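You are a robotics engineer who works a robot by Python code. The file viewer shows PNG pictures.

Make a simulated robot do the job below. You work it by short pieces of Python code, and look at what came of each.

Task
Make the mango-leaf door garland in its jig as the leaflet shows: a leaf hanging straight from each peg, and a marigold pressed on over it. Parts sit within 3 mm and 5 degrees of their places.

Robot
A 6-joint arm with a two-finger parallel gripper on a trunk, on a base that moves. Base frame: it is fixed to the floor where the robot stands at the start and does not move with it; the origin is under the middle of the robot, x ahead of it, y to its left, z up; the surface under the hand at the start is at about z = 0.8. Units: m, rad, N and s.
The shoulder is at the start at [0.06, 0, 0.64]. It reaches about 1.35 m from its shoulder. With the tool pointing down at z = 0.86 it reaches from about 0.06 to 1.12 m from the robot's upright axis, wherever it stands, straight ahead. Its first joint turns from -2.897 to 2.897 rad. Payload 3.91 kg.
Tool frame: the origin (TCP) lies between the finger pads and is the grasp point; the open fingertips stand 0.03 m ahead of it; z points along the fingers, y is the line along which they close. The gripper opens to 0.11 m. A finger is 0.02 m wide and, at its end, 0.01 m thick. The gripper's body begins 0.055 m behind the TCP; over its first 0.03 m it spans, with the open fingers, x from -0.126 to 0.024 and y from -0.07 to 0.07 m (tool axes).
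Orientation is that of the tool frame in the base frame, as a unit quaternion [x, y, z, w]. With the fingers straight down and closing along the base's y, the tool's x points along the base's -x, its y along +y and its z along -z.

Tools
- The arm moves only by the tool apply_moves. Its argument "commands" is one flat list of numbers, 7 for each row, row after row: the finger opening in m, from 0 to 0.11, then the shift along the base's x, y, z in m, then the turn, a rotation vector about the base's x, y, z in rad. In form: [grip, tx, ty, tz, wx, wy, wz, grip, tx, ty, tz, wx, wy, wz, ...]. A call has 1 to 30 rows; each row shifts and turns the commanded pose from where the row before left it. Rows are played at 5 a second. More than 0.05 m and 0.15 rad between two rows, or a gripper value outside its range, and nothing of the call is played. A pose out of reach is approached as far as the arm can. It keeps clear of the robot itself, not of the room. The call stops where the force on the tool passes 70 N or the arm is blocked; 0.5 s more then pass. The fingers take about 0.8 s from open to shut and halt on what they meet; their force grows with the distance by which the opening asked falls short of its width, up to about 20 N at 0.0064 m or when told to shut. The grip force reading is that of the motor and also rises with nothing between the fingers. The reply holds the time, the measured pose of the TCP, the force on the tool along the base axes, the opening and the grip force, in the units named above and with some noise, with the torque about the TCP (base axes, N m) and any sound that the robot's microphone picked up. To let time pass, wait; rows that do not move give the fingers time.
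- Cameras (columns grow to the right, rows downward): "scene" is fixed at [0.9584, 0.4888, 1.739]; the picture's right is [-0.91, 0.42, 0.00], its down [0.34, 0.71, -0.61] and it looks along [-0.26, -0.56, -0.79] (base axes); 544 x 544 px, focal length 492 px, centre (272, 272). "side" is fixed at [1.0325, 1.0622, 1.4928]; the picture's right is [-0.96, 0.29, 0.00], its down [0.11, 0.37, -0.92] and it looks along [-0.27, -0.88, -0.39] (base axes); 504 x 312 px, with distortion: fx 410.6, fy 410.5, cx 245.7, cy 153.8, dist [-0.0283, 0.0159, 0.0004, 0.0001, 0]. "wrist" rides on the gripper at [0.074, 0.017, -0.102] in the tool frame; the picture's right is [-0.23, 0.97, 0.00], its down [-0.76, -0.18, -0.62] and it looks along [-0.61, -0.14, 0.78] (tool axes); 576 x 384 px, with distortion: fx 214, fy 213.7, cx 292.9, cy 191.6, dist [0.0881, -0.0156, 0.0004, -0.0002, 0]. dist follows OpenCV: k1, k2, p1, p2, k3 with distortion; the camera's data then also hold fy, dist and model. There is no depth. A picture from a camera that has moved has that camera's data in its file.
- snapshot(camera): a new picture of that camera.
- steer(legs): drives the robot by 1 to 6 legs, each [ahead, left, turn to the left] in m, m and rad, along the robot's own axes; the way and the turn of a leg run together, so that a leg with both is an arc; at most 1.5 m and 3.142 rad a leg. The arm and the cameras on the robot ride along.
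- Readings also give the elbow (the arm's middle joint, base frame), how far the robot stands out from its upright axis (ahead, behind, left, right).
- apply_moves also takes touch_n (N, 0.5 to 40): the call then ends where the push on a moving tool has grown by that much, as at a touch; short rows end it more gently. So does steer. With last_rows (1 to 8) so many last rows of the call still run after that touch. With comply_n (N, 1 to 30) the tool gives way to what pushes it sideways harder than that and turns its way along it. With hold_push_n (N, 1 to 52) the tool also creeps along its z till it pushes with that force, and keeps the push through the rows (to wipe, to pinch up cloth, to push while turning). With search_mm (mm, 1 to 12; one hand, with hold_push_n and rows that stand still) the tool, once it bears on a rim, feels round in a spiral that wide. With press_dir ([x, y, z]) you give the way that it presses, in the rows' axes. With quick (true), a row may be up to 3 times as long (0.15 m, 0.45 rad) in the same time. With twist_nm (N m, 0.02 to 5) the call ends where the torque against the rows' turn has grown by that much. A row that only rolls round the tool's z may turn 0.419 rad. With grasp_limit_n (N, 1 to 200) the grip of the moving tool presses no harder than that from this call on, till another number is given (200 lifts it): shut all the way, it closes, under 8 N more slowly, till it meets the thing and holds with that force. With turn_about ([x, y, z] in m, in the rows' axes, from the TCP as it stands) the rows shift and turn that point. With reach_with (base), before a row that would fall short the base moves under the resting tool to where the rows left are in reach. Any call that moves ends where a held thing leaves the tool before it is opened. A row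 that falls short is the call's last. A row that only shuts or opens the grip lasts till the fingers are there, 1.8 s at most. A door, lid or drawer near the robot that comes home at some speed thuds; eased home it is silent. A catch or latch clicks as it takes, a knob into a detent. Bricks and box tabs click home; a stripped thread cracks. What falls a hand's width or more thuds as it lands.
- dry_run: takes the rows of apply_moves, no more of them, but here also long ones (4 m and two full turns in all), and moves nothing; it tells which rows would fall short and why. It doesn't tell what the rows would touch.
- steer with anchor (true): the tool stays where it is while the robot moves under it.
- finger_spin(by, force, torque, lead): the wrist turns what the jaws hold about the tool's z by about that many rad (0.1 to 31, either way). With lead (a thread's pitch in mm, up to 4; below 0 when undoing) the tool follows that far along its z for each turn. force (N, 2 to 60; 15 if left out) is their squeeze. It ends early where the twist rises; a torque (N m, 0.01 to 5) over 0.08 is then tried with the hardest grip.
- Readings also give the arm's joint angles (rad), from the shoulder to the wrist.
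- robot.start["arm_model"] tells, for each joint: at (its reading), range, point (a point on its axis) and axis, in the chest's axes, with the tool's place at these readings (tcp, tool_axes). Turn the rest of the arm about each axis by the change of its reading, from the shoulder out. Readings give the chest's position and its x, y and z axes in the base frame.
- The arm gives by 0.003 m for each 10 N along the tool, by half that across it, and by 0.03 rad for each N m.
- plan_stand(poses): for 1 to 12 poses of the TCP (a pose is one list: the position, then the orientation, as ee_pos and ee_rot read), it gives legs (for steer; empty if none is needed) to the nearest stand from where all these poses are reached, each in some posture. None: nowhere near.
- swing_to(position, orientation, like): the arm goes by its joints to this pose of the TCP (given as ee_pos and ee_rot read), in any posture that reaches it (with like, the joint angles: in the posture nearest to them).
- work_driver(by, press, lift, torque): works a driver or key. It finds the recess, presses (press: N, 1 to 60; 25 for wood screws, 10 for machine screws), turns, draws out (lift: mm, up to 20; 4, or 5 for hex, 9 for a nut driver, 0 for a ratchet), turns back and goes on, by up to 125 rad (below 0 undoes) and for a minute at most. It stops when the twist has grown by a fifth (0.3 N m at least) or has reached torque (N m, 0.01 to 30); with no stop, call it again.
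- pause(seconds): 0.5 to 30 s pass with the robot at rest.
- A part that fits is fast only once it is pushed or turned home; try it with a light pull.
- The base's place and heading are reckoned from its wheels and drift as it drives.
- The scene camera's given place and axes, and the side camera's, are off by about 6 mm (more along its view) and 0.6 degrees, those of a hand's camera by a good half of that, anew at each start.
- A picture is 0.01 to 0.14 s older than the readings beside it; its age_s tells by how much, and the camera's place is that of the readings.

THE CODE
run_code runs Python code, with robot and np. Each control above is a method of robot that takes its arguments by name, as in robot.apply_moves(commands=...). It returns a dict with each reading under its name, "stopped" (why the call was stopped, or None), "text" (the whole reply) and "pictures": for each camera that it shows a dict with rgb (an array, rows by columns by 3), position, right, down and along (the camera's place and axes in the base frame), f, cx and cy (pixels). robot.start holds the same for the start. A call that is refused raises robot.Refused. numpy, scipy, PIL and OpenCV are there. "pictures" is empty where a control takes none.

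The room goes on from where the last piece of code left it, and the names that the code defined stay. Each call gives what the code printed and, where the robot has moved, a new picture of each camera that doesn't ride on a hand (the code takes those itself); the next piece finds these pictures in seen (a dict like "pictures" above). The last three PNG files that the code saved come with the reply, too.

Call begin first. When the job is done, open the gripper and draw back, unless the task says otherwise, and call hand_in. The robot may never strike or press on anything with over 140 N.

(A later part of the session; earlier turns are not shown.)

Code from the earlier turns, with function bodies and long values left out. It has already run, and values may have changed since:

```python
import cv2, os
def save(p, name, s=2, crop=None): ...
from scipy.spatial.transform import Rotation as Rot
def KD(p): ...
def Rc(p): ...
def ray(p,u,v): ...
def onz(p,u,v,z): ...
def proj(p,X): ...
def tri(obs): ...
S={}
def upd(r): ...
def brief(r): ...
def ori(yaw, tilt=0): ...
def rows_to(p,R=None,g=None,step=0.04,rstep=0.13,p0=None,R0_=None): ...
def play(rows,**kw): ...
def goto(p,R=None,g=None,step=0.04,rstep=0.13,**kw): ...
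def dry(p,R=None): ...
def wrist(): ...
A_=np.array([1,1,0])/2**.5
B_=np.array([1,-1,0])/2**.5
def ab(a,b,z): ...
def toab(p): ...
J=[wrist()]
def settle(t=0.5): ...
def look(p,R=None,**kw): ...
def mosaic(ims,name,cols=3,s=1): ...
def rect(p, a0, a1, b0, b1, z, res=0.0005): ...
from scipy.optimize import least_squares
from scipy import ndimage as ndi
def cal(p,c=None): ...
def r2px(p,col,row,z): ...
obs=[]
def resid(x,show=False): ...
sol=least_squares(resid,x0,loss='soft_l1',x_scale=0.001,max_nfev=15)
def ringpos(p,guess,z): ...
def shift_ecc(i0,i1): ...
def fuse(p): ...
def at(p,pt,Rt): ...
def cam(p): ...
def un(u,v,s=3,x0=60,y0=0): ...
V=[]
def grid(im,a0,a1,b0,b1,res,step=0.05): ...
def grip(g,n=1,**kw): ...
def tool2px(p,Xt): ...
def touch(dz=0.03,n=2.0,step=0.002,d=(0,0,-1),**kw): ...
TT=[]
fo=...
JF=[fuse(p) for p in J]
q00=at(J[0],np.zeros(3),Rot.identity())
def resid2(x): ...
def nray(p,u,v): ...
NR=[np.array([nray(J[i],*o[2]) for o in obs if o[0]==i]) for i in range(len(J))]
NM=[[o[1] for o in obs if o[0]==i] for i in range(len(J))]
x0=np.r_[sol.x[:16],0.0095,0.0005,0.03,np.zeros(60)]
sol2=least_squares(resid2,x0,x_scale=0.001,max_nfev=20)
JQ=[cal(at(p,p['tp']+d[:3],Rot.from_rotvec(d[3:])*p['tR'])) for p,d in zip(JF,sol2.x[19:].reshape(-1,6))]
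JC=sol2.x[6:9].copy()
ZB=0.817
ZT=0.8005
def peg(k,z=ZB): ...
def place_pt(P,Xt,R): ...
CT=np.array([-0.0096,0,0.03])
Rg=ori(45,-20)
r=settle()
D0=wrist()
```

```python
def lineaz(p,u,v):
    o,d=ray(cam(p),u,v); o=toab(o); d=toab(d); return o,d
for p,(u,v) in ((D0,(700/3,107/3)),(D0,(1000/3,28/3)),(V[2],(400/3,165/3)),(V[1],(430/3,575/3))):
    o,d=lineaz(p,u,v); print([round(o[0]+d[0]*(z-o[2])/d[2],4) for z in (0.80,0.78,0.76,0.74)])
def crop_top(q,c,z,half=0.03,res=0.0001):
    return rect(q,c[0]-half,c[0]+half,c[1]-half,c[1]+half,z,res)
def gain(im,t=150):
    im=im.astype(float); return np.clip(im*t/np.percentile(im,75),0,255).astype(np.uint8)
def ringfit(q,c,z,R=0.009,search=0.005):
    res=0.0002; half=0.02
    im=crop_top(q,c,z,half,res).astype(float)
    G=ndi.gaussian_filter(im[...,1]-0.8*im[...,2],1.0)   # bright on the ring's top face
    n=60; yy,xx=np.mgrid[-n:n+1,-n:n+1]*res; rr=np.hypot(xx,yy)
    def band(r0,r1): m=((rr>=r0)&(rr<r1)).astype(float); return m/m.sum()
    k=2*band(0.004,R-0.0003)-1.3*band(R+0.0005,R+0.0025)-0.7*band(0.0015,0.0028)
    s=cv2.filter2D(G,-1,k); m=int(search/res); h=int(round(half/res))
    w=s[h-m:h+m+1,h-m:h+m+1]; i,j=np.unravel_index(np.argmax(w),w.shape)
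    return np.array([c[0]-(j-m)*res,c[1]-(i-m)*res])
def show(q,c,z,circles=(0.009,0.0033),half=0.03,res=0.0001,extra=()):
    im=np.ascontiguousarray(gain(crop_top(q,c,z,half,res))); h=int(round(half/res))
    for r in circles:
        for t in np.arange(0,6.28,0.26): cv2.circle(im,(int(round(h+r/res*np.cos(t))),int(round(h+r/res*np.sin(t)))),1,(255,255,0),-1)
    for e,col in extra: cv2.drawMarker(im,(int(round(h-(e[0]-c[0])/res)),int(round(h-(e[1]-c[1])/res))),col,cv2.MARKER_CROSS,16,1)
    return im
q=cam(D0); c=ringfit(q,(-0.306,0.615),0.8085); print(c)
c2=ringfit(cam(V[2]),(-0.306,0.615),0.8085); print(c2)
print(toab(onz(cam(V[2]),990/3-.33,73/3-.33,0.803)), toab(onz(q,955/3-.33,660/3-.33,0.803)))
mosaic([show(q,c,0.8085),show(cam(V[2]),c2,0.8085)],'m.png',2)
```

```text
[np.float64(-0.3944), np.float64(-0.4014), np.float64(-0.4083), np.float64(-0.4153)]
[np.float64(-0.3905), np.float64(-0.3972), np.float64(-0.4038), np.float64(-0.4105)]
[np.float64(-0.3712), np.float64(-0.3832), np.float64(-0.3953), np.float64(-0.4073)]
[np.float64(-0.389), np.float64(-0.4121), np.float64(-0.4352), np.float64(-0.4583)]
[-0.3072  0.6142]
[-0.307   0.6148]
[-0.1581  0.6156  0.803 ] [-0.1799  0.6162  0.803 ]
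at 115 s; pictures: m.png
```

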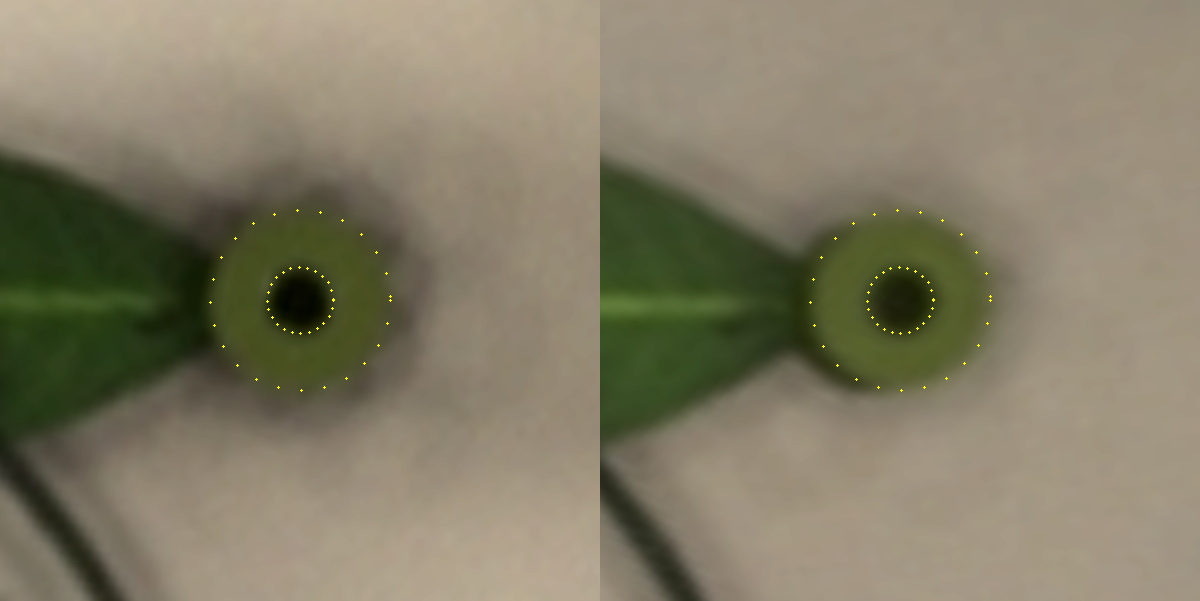

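```python
def hd(yaw): return np.array([np.cos(np.radians(yaw)),np.sin(np.radians(yaw)),0])
ring=ab(-0.3071,0.6145,0); yaw=44.6; Rg=ori(yaw,-20)
tgt=lambda h: place_pt(ring+0.005*hd(yaw)+[0,0,ZT+h],CT,Rg)
r=goto(tgt(0.06)+0.015*hd(yaw),Rg,step=0.02)
r=goto(tgt(0.016),Rg,step=0.005,touch_n=3); r=settle(); brief(r)
D1=wrist(); q=cam(D1); c=ringfit(q,(-0.306,0.615),0.8085); print(c)
def tipw(q,Xt): return q['tp']+q['tR'].apply(Xt)
print(toab(tipw(q,CT)), toab(tgt(0.016)),toab(q['tp']))
save(D1,'w.png',3,(100,0,476,250)); save(show(q,c,0.8085),'m.png',1)
```

```text
pos [0.2209, -0.6469, 0.8476] rot [-0.372, 0.912, -0.068, -0.159] F [-0.2, -0.1, 0.0] open 0.0439 gf 0.1 stop None
[-0.3088  0.614 ]
[-0.3016  0.6134  0.8164] [-0.3009  0.6145  0.848 ] [-0.3004  0.6133  0.8478]
at 119 s; pictures: scene, side, w.png, m.png
```

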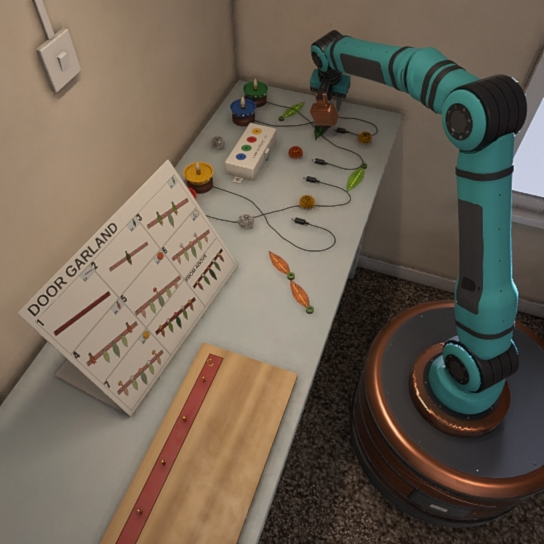

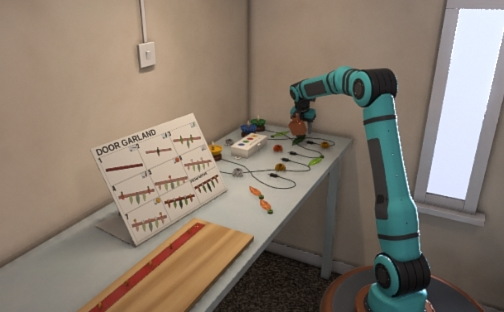

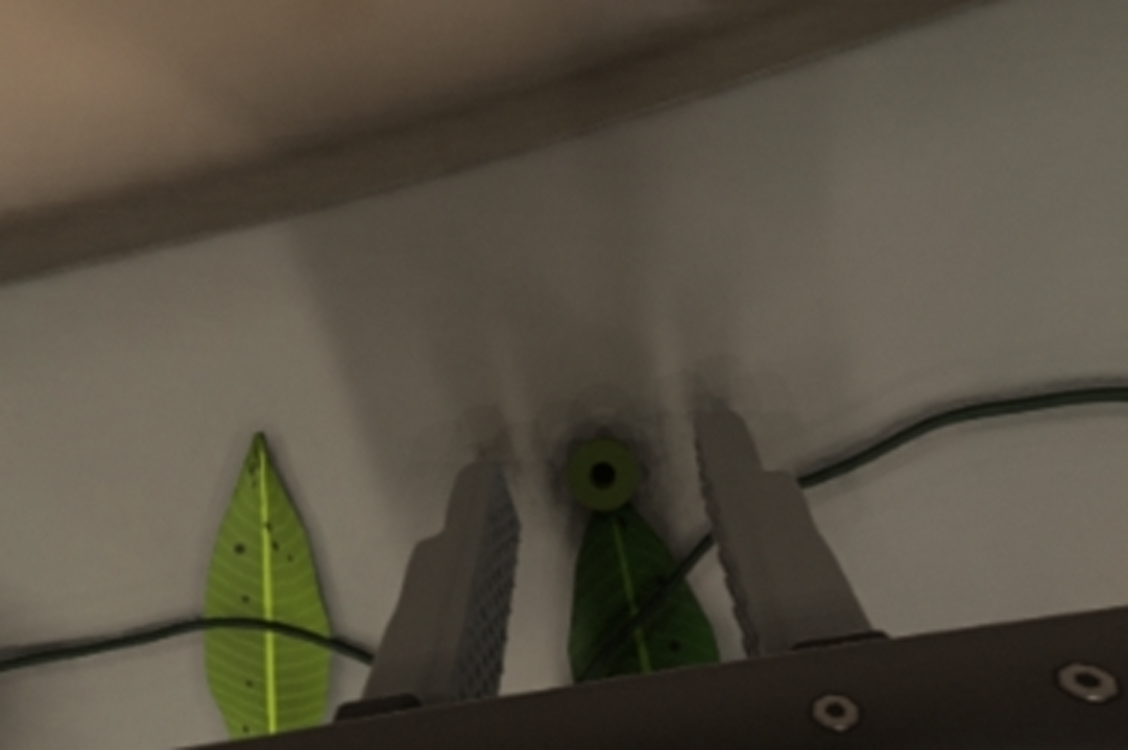

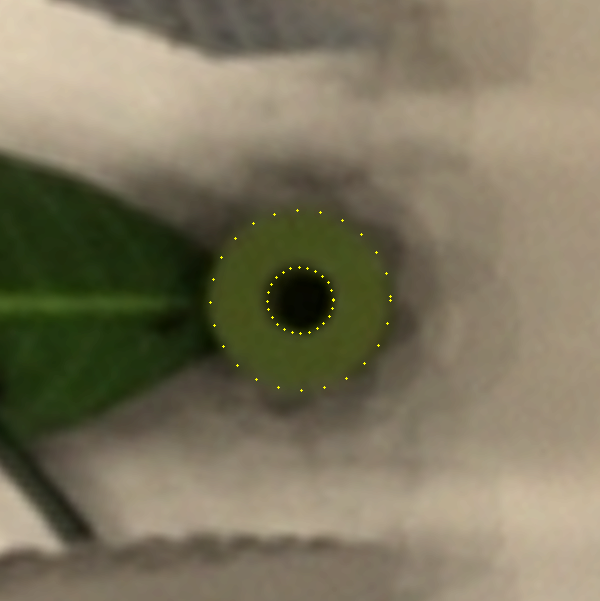

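```python
def rel(d,w=(0,0,0),g=None,n=1,**kw):
    g=S['g'] if g is None else g
    return play([[g,*(np.array(d,float)/n),*(np.array(w,float)/n)]]*n,**kw)
rel(ab(-0.0018,0.0006,-0.004),g=0.034)
r=touch(0.018,1.5,0.001); print(r['stopped'],toab(S['p']),r['wrist_force'])
r=settle(); Dt=wrist(); print(toab(tipw(cam(Dt),CT)), r['mean force'])
rel([0,0,0.0008])
r=grip(0.0,grasp_limit_n=14); brief(r); r=settle(); brief(r); print(r['mean force'])
D2=wrist(); q=cam(D2); c=ringfit(q,(-0.308,0.614),0.8085); print(c, toab(tipw(q,CT)))
save(gain(D2['rgb']),'w.png',3,(100,0,476,250)); save(show(q,c,0.8085),'m.png',1)
```

```text
stopped in row 14: the force on the tool changed by as much as was asked; the commanded pose now lies on the row's line, as far along as the tool got [-0.3021  0.6148  0.8312] [0.6, 1.2, 0.9]
[-0.3031  0.6147  0.8   ] [0.55, 0.73, 1.06]
pos [0.2205, -0.6487, 0.8323] rot [-0.372, 0.912, -0.065, -0.161] F [0.5, 0.4, 0.3] open 0.0172 gf 11.4 stop None
pos [0.2205, -0.6487, 0.8323] rot [-0.372, 0.912, -0.065, -0.161] F [-0.9, -0.9, -1.1] open 0.0172 gf 11.8 stop None
[-0.04, -0.09, -0.02]
[-0.3084  0.6146] [-0.3032  0.6153  0.8009]
at 126 s; pictures: scene, side, w.png, m.png
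```

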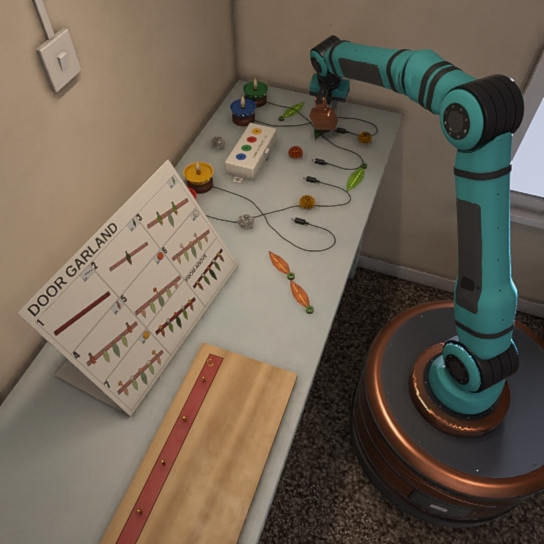

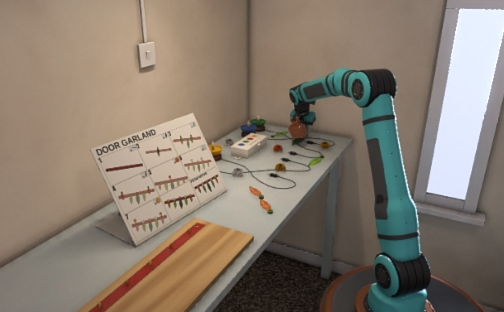

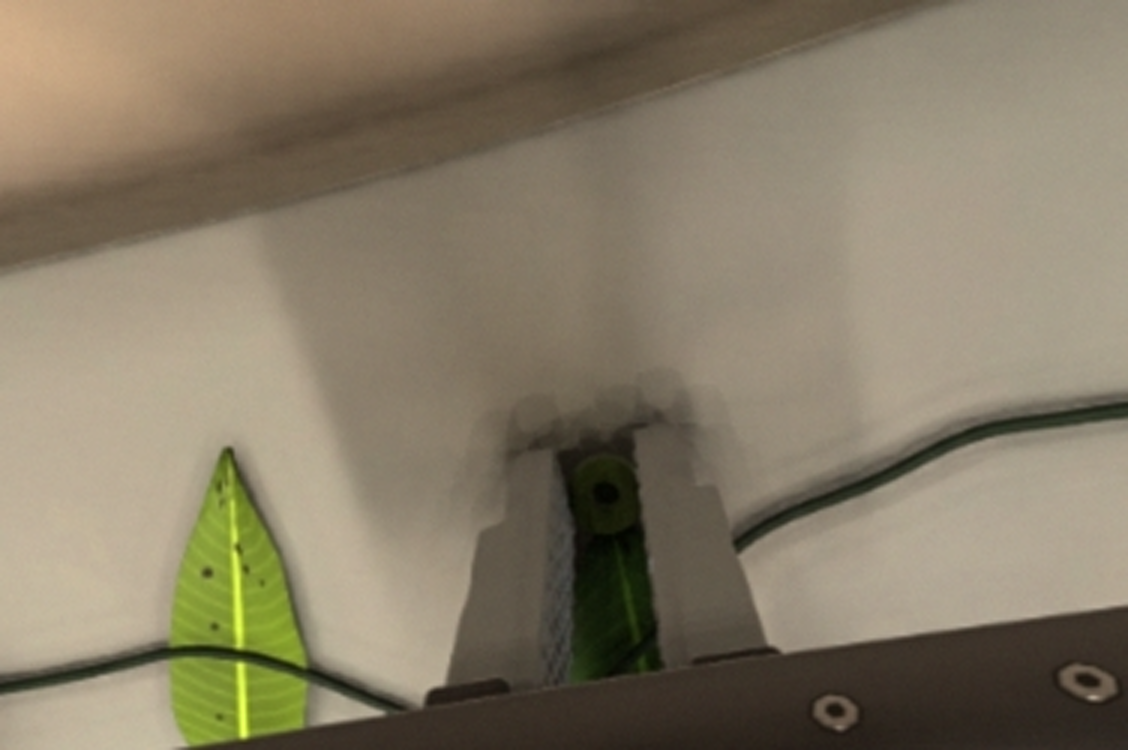

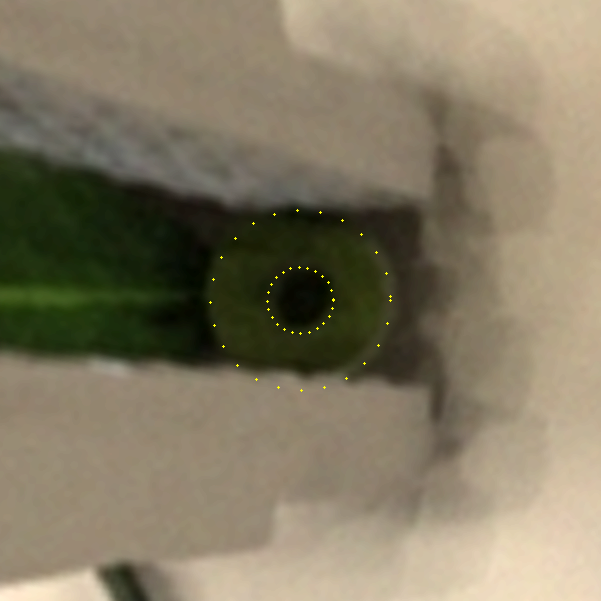

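```python
def totool(q,X): return q['tR'].inv().apply(np.array(X)-q['tp'])
HOLD=dict(top=totool(q,ab(c[0],c[1],0.8085)),R=q['tR'],yaw=44.6); print(HOLD['top'])
s_before=seen['scene']
r=rel([0,0,0.012],n=8,touch_n=2); r=settle(); brief(r); print(r['mean force'])
D3=wrist(); s_after=robot.snapshot(camera='scene')['pictures']['scene']
save(gain(D3['rgb']),'w.png',3,(0,0,576,250))
mosaic([s_before['rgb'][80:200,260:400],s_after['rgb'][80:200,260:400]],'m.png',2,5)
```

```text
[-0.0021  0.0007  0.0247]
pos [0.2217, -0.6488, 0.8436] rot [-0.372, 0.912, -0.065, -0.161] F [-0.3, -0.8, -0.3] open 0.0172 gf 12.4 stop None
[-0.02, -0.52, -0.01]
at 128 s; pictures: scene, side, w.png, m.png
```

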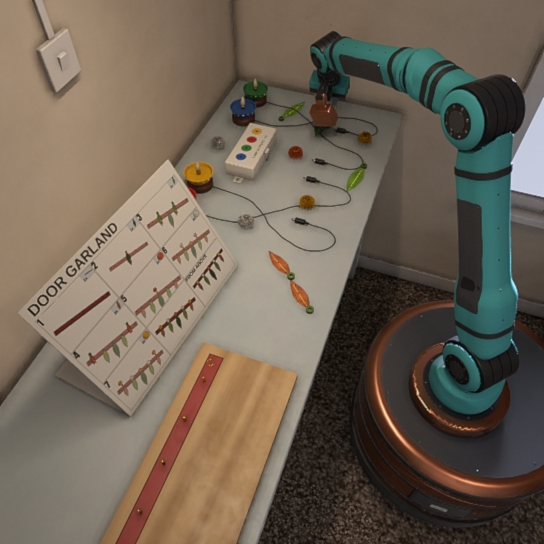

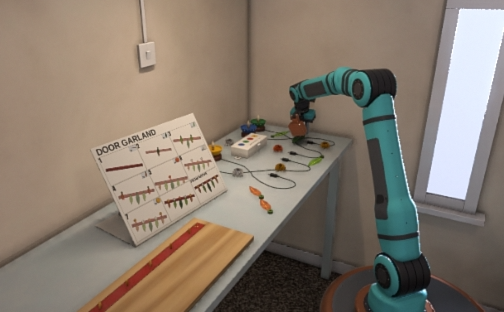

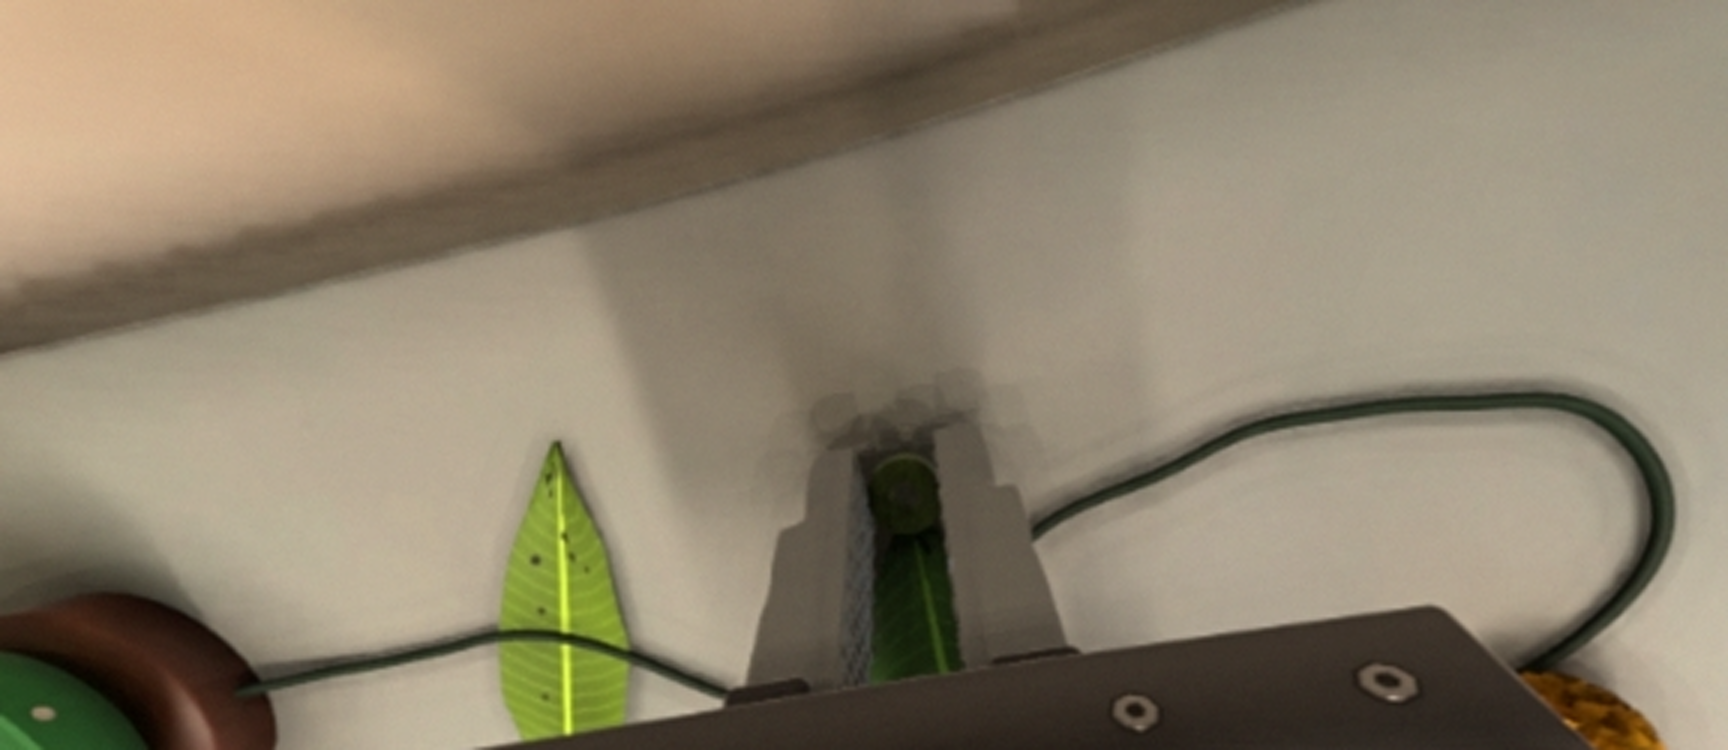

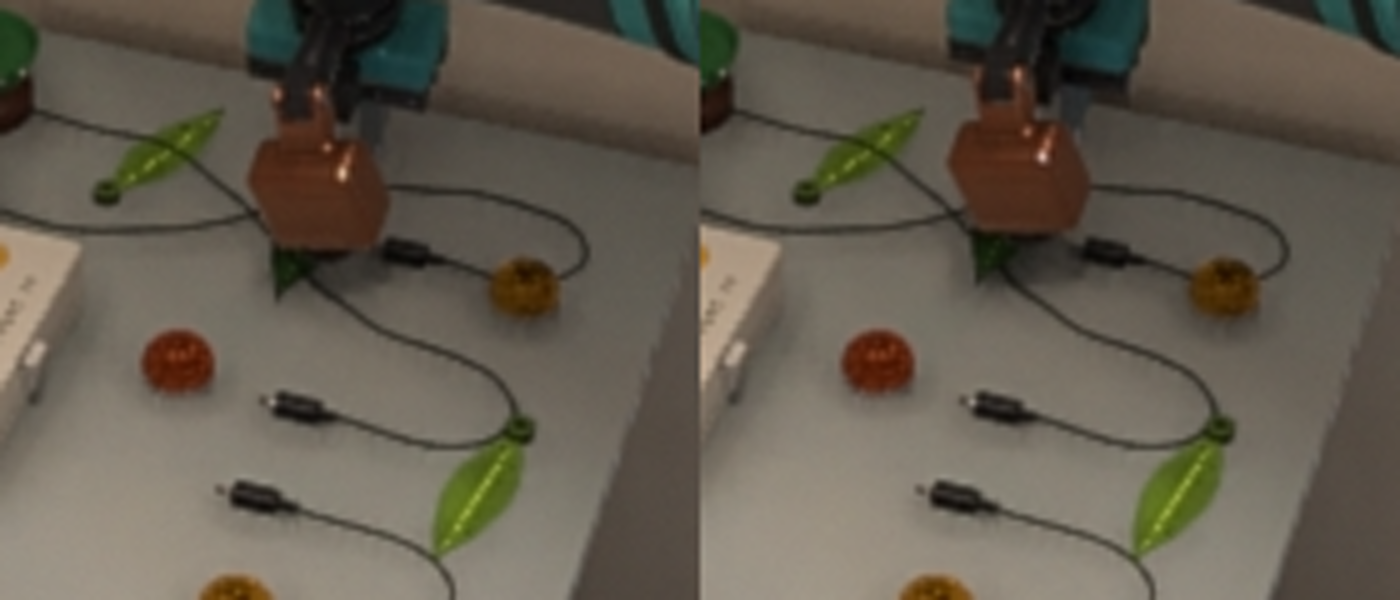

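```python
r=rel(ab(0.01,0,0.05),n=5)
r=goto(ab(-0.22,0.60,1.0),None,step=0.03)
def arc_to(p,R,step=0.035):
    # move round the robot's axis rather than along the chord
    c0=np.array([0.25,0.19]); p0=S['p']; v0=p0[:2]-c0; v1=np.array(p)[:2]-c0
    t0,t1=np.arctan2(v0[1],v0[0]),np.arctan2(v1[1],v1[0]); r0,r1=np.linalg.norm(v0),np.linalg.norm(v1)
    return None
YH=135-np.degrees(JC[2])   # heading of a leaf that hangs straight
def holdR(yaw): return Rot.from_euler('z',yaw-HOLD['yaw'],degrees=True)*HOLD['R']
r=goto(ab(0.30,0.56,1.0),holdR(80),step=0.035)
r=goto(ab(0.75,0.56,1.0),holdR(YH),step=0.035)
Rp=holdR(YH)
over=lambda k,z,off=(0,0): place_pt(peg(k,z)+ab(off[0],off[1],0),HOLD['top'],Rp)
r=goto(over(3,0.87),Rp,step=0.03); r=settle(); brief(r)
P0=wrist(); save(gain(P0['rgb']),'w.png',3,(0,0,576,250))
```

```text
pos [1.013, 0.1702, 0.8915] rot [0.908, -0.381, 0.159, 0.068] F [-0.3, 0.1, 0.0] open 0.0172 gf 11.9 stop None
at 141 s; pictures: scene, side, w.png
```

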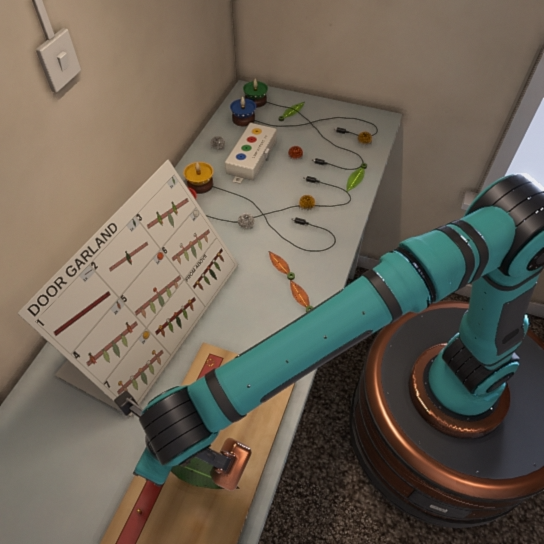

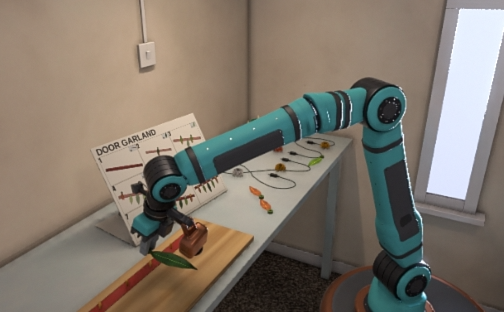

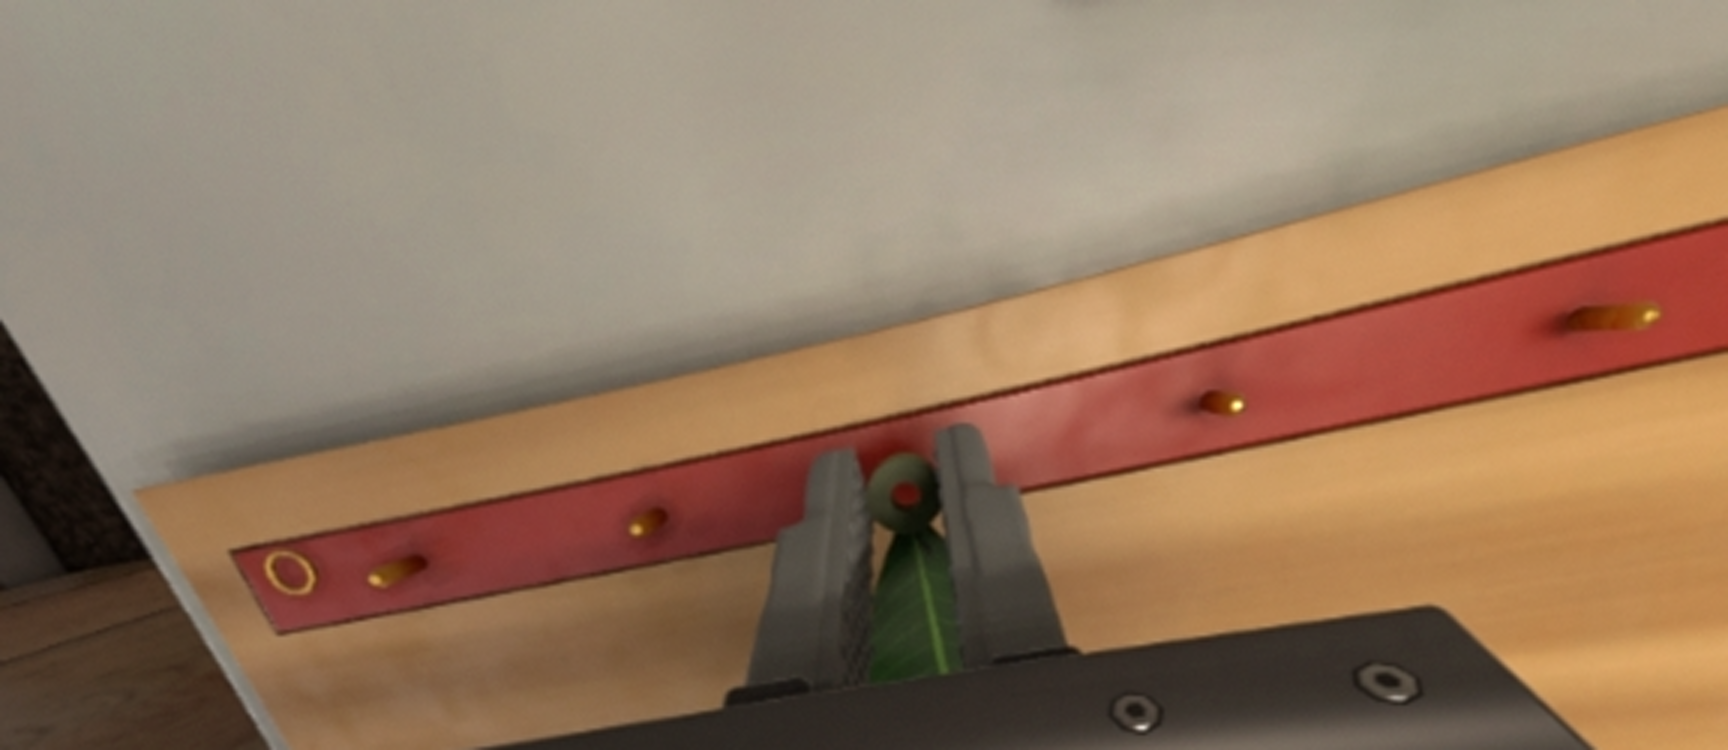

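```python
def pixrays(p):
    K,D=KD(p); uu,vv=np.meshgrid(np.arange(576.),np.arange(384.))
    n=cv2.undistortPointsIter(np.stack([uu,vv],-1).reshape(-1,1,2),K,D,None,None,(3,50,1e-9)).reshape(384,576,2)
    d=np.dstack([n,np.ones((384,576))]); return d/np.linalg.norm(d,axis=2,keepdims=True)
RAYS=pixrays(J[0])
def chroma(p):
    im=p['rgb'].astype(float); return (im[...,1]-im[...,2])/(im[...,0]+15)
def capdist(o,D,base,h):
    # distance of rays from a vertical segment base..base+h, and range
    w=o-base; b=D[:,2]; dd=D@w; e=w[2]
    s=np.clip((e-b*dd)/np.maximum(1-b*b,1e-9),0,h)
    P=base+np.outer(s,[0,0,1]); v=P-o; t=(v*D).sum(1)
    return np.linalg.norm(v-t[:,None]*D,axis=1),t,s
def pegpatch(q,k,h=0.015):
    base=peg(k); u,v=proj(q,base+[0,0,h])[0]
    if not(8<u<568 and 8<v<376): return None
    u0,v0=int(u),int(v); sl=(slice(max(v0-25,0),v0+26),slice(max(u0-25,0),u0+26))
    D=RAYS[sl].reshape(-1,3); d,t,s=capdist(q['position'],D@Rc(q).T,base,h)
    m=(d<0.0065)&(s>0.006)
    Dw=D@Rc(q).T; X=q['position']+Dw*((ZB-q['position'][2])/Dw[:,2])[:,None]
    w=(X-peg(3))@ab(-np.sin(JC[2]),np.cos(JC[2]),0); m&=(abs(w)<0.0125)
    if m.sum()<20: return None
    return D[m],chroma(q)[sl].ravel()[m],(sl,m)
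def pegres(q,base,h,r,patch):
    D,y,_=patch; d,t,s=capdist(q['position'],D@Rc(q).T,base,h)
    m=1/(1+np.exp(np.clip((d-r)/(t/214*0.55),-30,30)))
    Aa=np.stack([np.ones_like(m),m],1); co=np.linalg.lstsq(Aa,y,rcond=None)[0]
    return (Aa@co-y)/0.04
vis={0:[1,2,3,4,5],1:[1,2,3,5],2:[2,3,4,5],3:[3,4,5],4:[2,3],5:[1,2,3],6:[1,2,3],7:[3,4],8:[2,3,4],9:[1,2,3,4,5]}
PP={(i,k):pegpatch(JQ[i],k) for i in vis for k in vis[i]}; PP={k:v for k,v in PP.items() if v}
def f(x):
    return np.concatenate([pegres(JQ[i],peg(k)+ab(x[2*k],x[2*k+1],0),x[0],x[1],pt) for (i,k),pt in PP.items()])
sp=least_squares(f,np.r_[0.015,0.003,np.zeros(10)],x_scale=0.001,diff_step=None)
print(sp.x*1000,np.std(sp.fun))
for (i,k),pt in PP.items():
    s_=least_squares(lambda x:pegres(JQ[i],peg(k)+ab(x[0],x[1],0),sp.x[0],sp.x[1],pt),np.zeros(2),x_scale=0.001); print(i,k,np.round(s_.x*1000,2),end='; ')
save(np.clip(chroma(P0)*500,0,255).astype(np.uint8),'m.png',3,(0,60,576,230))
```

```text
[14.1519  2.7838 -0.2977  0.173   0.19    0.2193 -0.3696  0.3067 -0.2448  0.1333 -0.3988  0.425 ] 0.6748143988415385
0 1 [-0.61  0.23]; 0 2 [-0.81  0.47]; 0 3 [-0.81  0.2 ]; 0 4 [-0.79  0.26]; 0 5 [-0.44  0.4 ]; 1 1 [0.08 0.19]; 1 2 [-0.57  0.36]; 1 3 [-0.65  0.33]; 1 5 [-0.59  0.58]; 2 2 [1.03 0.47]; 2 3 [0.34 0.43]; 2 4 [0.32 0.06]; 2 5 [-0.15  0.29]; 3 3 [-0.91  0.13]; 3 4 [-0.88  0.01]; 3 5 [-0.42  0.1 ]; 4 2 [-0.51  0.13]; 4 3 [-0.97 -0.02]; 5 1 [-0.64  0.69]; 5 2 [-0.61  0.27]; 5 3 [-0.39  0.61]; 6 1 [-0.51  0.19]; 6 2 [-0.9   0.26]; 6 3 [0.25 0.42]; 7 3 [-0.8  -0.03]; 7 4 [-0.66 -0.04]; 8 2 [ 0.4  -0.24]; 8 3 [-0.04 -0.54]; 8 4 [-0.26 -0.44]; 9 1 [-0.44 -0.11]; 9 2 [-0.15 -0.28]; 9 3 [ 0.17 -0.1 ]; 9 4 [ 0.1  -0.18]; 9 5 [ 0.22 -0.08];
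at 141 s; pictures: m.png
```

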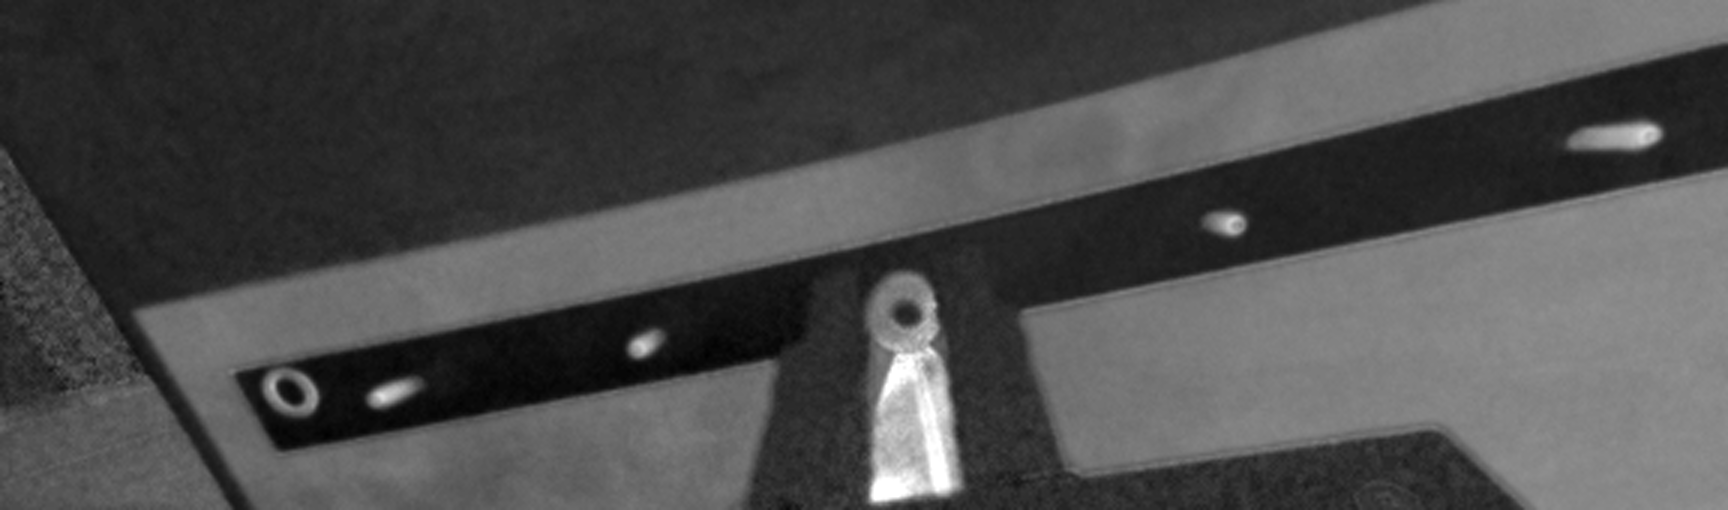

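```python
PH,PR=0.01415,0.00278; POFF=ab(-0.00025,0.00025,0)
U_=ab(np.cos(JC[2]),np.sin(JC[2]),0); W_=ab(-np.sin(JC[2]),np.cos(JC[2]),0); BW=sol2.x[11]
def samp(img,uv): return ndi.map_coordinates(img,[uv[:,1],uv[:,0]],order=3,mode='nearest')
def edges(q):
    Rr=q['rgb'][...,0].astype(float); Gg=q['rgb'][...,1].astype(float); ch=chroma(q); out=[]
    for s in np.arange(-0.2,0.2001,0.008):
        for sg in(1,-1):
            ww=np.arange(-0.005,0.00501,0.0001)
            X=peg(3)+s*U_+np.outer(sg*(BW+ww),W_); 
            if ((X[0]-q['position'])@q['along'])<0.03: continue
            uv=proj(q,X)
            if uv.min()<3 or uv[:,0].max()>572 or uv[:,1].max()>225: continue
            c_=samp(ch,uv); r_=samp(Rr,uv); g_=samp(Gg,uv)
            if not(c_[:12].max()<0.11 and (r_[:12]/(g_[:12]+1)).min()>1.45 and 0.15<c_[-12:].min() and c_[-12:].max()<0.36 and (r_[-12:]/(g_[-12:]+1)).min()>1.15): continue
            k=np.argmin(ndi.gaussian_filter1d(r_,2))
            if 22<k<78: out.append((sg,nray(q,*uv[k])))
    return out
def localize(p,pegs,verbose=True):
    f0=fuse(p); q=cal(f0); d=np.zeros(6)
    for it in range(2):
        E=edges(q); sg=np.array([e[0] for e in E]); D=np.array([e[1] for e in E])
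        pts={k:pegpatch(q,k) for k in pegs}; pts={k:v for k,v in pts.items() if v}
        def mk(d): return cal(at(f0,f0['tp']+d[:3],Rot.from_rotvec(d[3:])*f0['tR']))
        def f(d):
            q=mk(d); out=[d/np.array([.0007]*3+[.0015]*3)]
            if len(E):
                Dw=D@Rc(q).T; t=(ZB-q['position'][2])/Dw[:,2]; X=q['position']+Dw*t[:,None]
                e=((X-peg(3))@W_-sg*BW)*214/t*abs(Dw[:,2])**.5/0.5; out.append(e/np.sqrt(1+(e/2)**2)**.5)
            for k,pt in pts.items(): out.append(0.35*pegres(q,peg(k)+POFF,PH,PR,pt))
            return np.concatenate(out)
        s_=least_squares(f,d,x_scale=0.001); d=s_.x; q=mk(d)
    if verbose: print('loc d',np.round(toab(d[:3])*1000,2),np.round(d[3:]*1000,1),'edges',len(E),'pegs',list(pts),'rms',round(np.std(s_.fun),2))
    return q
def circ3(c,n,r,m=40):
    n=np.array(n)/np.linalg.norm(n); e1=np.cross(n,[0.3,0.9,0.1]); e1/=np.linalg.norm(e1); e2=np.cross(n,e1); t=np.linspace(0,2*np.pi,m,endpoint=False)
    return c+r*(np.outer(np.cos(t),e1)+np.outer(np.sin(t),e2))
def overlay(q,sets,cen,half=30,s=12,t=130):
    u,v=proj(q,cen)[0]; x0,y0=int(u)-half,max(int(v)-half,0)
    im=np.ascontiguousarray(cv2.resize(gain(q['rgb'][y0:y0+2*half,x0:x0+2*half],t),None,fx=s,fy=s,interpolation=cv2.INTER_CUBIC))
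    for X,col in sets:
        for u,v in proj(q,X): cv2.circle(im,(int(round((u-x0+.5)*s-.5)),int(round((v-y0+.5)*s-.5))),2,col,-1)
    return im
def ringview(q,k):
    top=tipw(q,HOLD['top']); n=q['tR'].apply(HOLD['R'].inv().apply([0,0,1.])); bot=top-0.008*n
    e=bot-(peg(k,ZB+0.017)+POFF); print('ring bottom - peg top (a,b,z mm)',np.round(toab(e)*1000,2),'lean',np.round(np.degrees(toab(n)[:2]),2))
    pc=peg(k,ZB+PH)+POFF
    return e,overlay(q,[(circ3(top,n,0.009),(255,255,0)),(circ3(top,n,0.0033,20),(255,255,0)),(circ3(bot,n,0.0033,20),(0,255,255)),(circ3(pc,pc-q['position'],PR,16),(255,0,255))],top)
q=localize(P0,[1,2,4,5]); e,im0=ringview(q,3)
rel([-e[0],-e[1],0.003-e[2]],n=4); settle()
P1=wrist(); q=localize(P1,[1,2,4,5]); e,im1=ringview(q,3)
mosaic([im0,im1],'m.png',2)
```

```text
loc d [0.29 0.41 0.52] [ 0.8  0.1 -0.4] edges 90 pegs [1, 2, 4, 5] rms 0.2
ring bottom - peg top (a,b,z mm) [ 0.18  1.49 26.32] lean [0.02 0.07]
loc d [ 0.69 -0.03  0.59] [ 1.1 -0.2 -0.4] edges 85 pegs [2, 4, 5] rms 0.22
ring bottom - peg top (a,b,z mm) [-0.33 -0.74  3.02] lean [-0.02 -0.03]
at 143 s; pictures: scene, side, m.png
```

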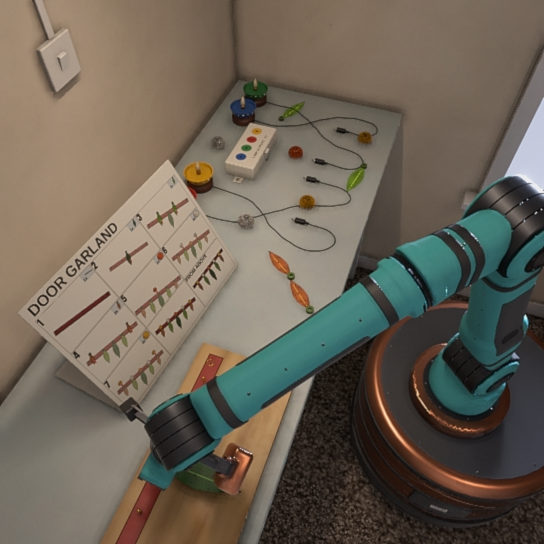

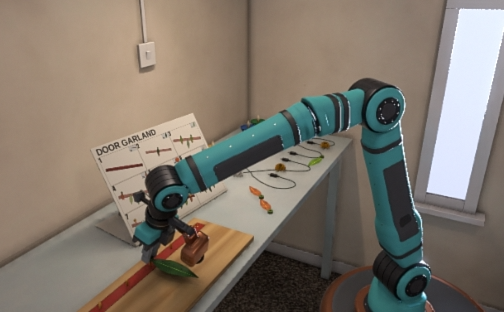

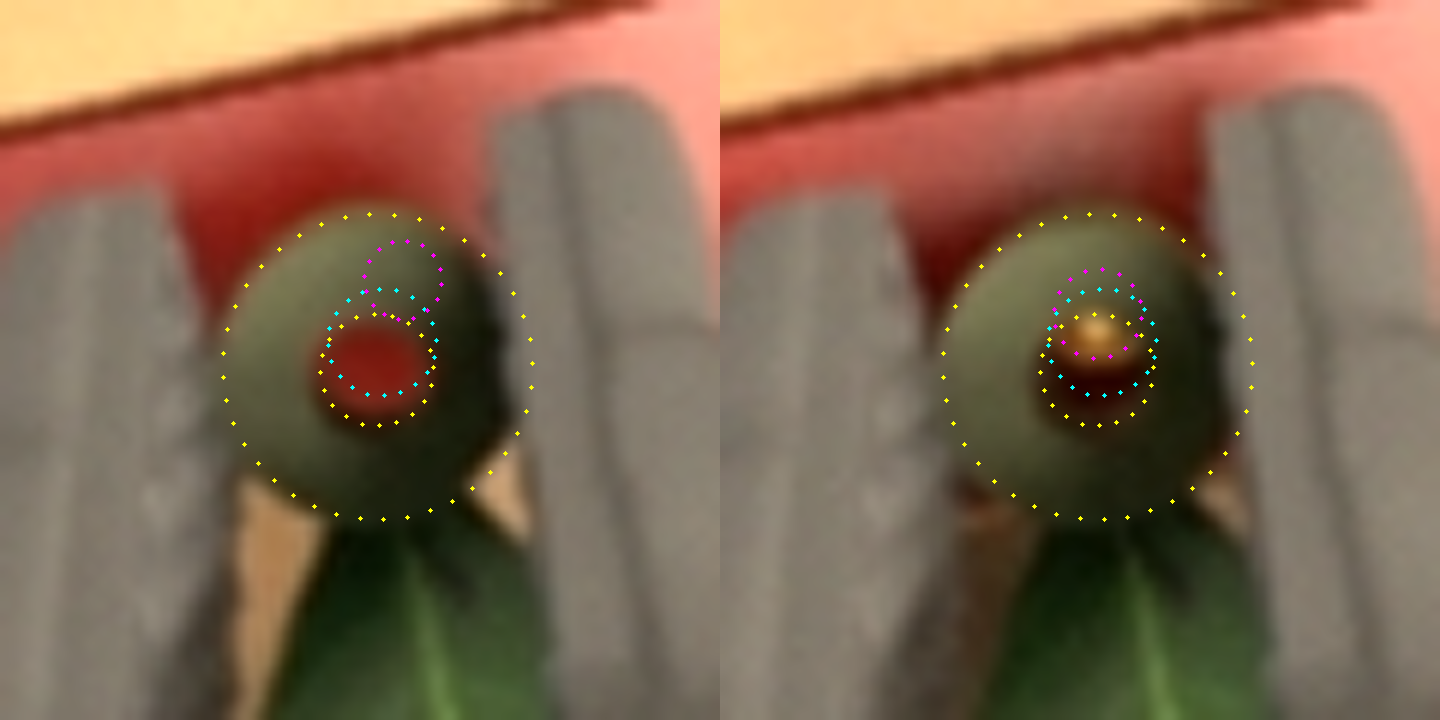

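```python
HOLD['top']=HOLD['top']+np.array([-0.0003,-0.00035,0])
e,_=ringview(q,3)
rel([-e[0],-e[1],-0.002],n=2); settle()
P2=wrist(); q=localize(P2,[2,4,5]); e,im0=ringview(q,3)
if np.hypot(e[0],e[1])<0.001:
    r=touch(0.022,2.0,0.001); print(r['stopped'],r['wrist_force']); r=settle(); print(r['mean force'])
P3=wrist(); q=localize(P3,[2,4,5]); e,im1=ringview(q,3)
mosaic([im0,im1],'m.png',2)
```

```text
ring bottom - peg top (a,b,z mm) [ 0.03 -1.02  2.92] lean [-0.02 -0.03]
loc d [1.02 0.01 0.14] [ 1.3 -0.1 -1.2] edges 84 pegs [2, 4, 5] rms 0.22
ring bottom - peg top (a,b,z mm) [-0.29  0.01  1.51] lean [-0.05 -0.05]
stopped in row 21: the force on the tool changed by as much as was asked; the commanded pose now lies on the row's line, as far along as the tool got [-0.9, 0.6, 0.4]
[-0.07, -0.62, 1.01]
loc d [-0.45 -0.5   0.76] [ 1.3  0.1 -1.2] edges 74 pegs [2, 4, 5] rms 0.23
ring bottom - peg top (a,b,z mm) [ -0.13  -0.29 -16.92] lean [-0.01  0.01]
at 150 s; pictures: scene, side, m.png
```

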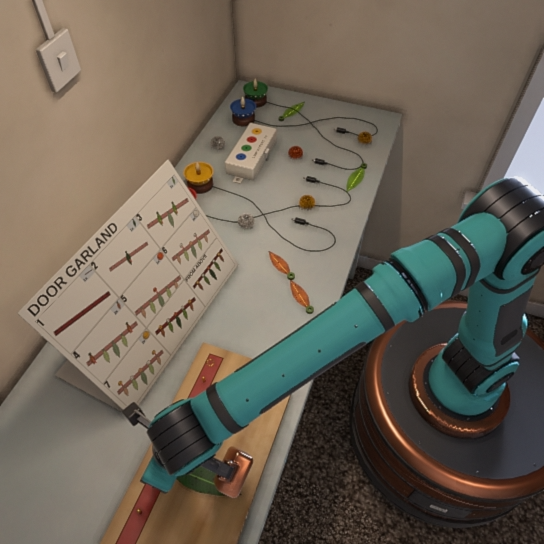

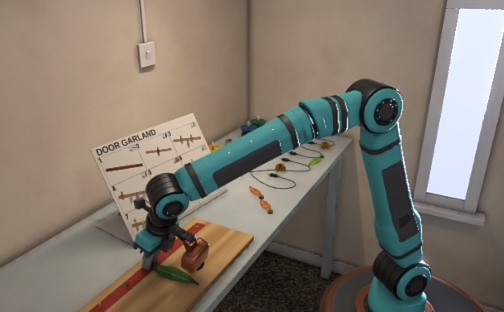

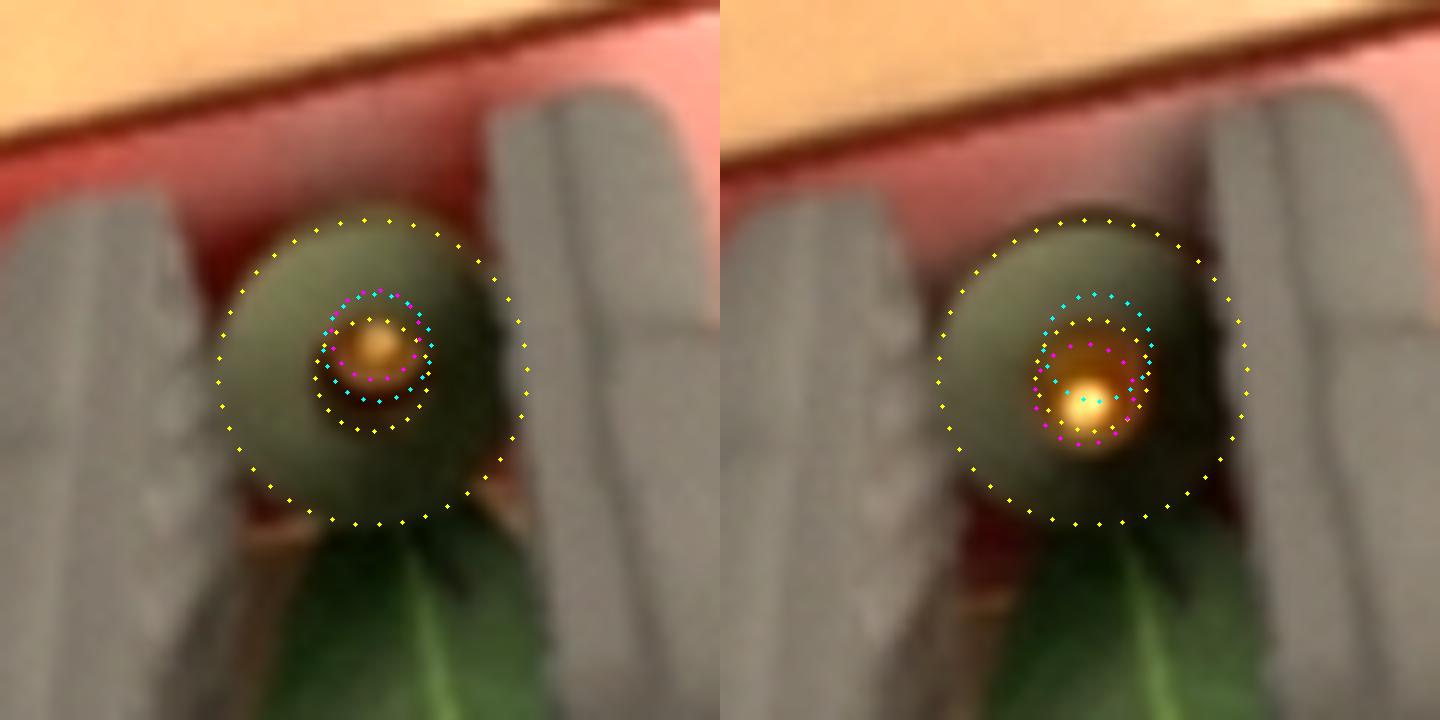

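```python
def release(g=0.034,up=0.06):
    r=play([[0.021,0,0,0,0,0,0]]); r=play([[g,0,0,0,0,0,0]]); r=rel([0,0,0.02],n=4); r=rel([0,0,up-0.02],n=2); return r
release(up=0.08)
def leafangle(q,k,Lf,z=ZB+0.003):
    # heading of the blade's middle line, against the band's normal
    ss=np.arange(0.02,Lf-0.015,0.002); ww=np.arange(-0.035,0.03501,0.0002); out=[]
    im=q['rgb'].astype(float)
    for s in ss:
        X=peg(k,z)-s*W_+np.outer(ww,U_); uv=proj(q,X)
        if uv.min()<1 or uv[:,0].max()>574 or uv[:,1].max()>382: continue
        g=ndi.gaussian_filter1d(samp(im[...,1],uv),2); ridge=g-ndi.gaussian_filter1d(g,12)
        m=abs(ww)<0.002+0.07*s
        out.append((s,ww[m][np.argmax(ridge[m])]))
    o=np.array(out); co=np.polyfit(o[:,0],o[:,1],1)
    for it in range(4):
        e=abs(np.polyval(co,o[:,0])-o[:,1]); keep=e<=np.percentile(e,65); co=np.polyfit(o[keep,0],o[keep,1],1)
    return np.degrees(np.arctan(co[0])),co[1]*1000
grip(0.11)
p=look(place_pt(ab(0.8366,0.49,0.90),[0,0,0.03],ori(135,-10)),ori(135,-10)); q=localize(p,[1,2,4,5])
print(leafangle(q,3,0.15))
bx=(0.60,1.08,0.42,0.64); im=grid(rect(q,*bx,ZB+0.003,0.0004),*bx,0.0004); save(im,'m.png',1)
```

```text
loc d [0.36 0.99 0.4 ] [-0.3 -0.8  0.9] edges 30 pegs [4, 5] rms 0.2
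(np.float64(-0.15844011896976554), np.float64(-0.11566844268792044))
at 156 s; pictures: scene, side, m.png
```

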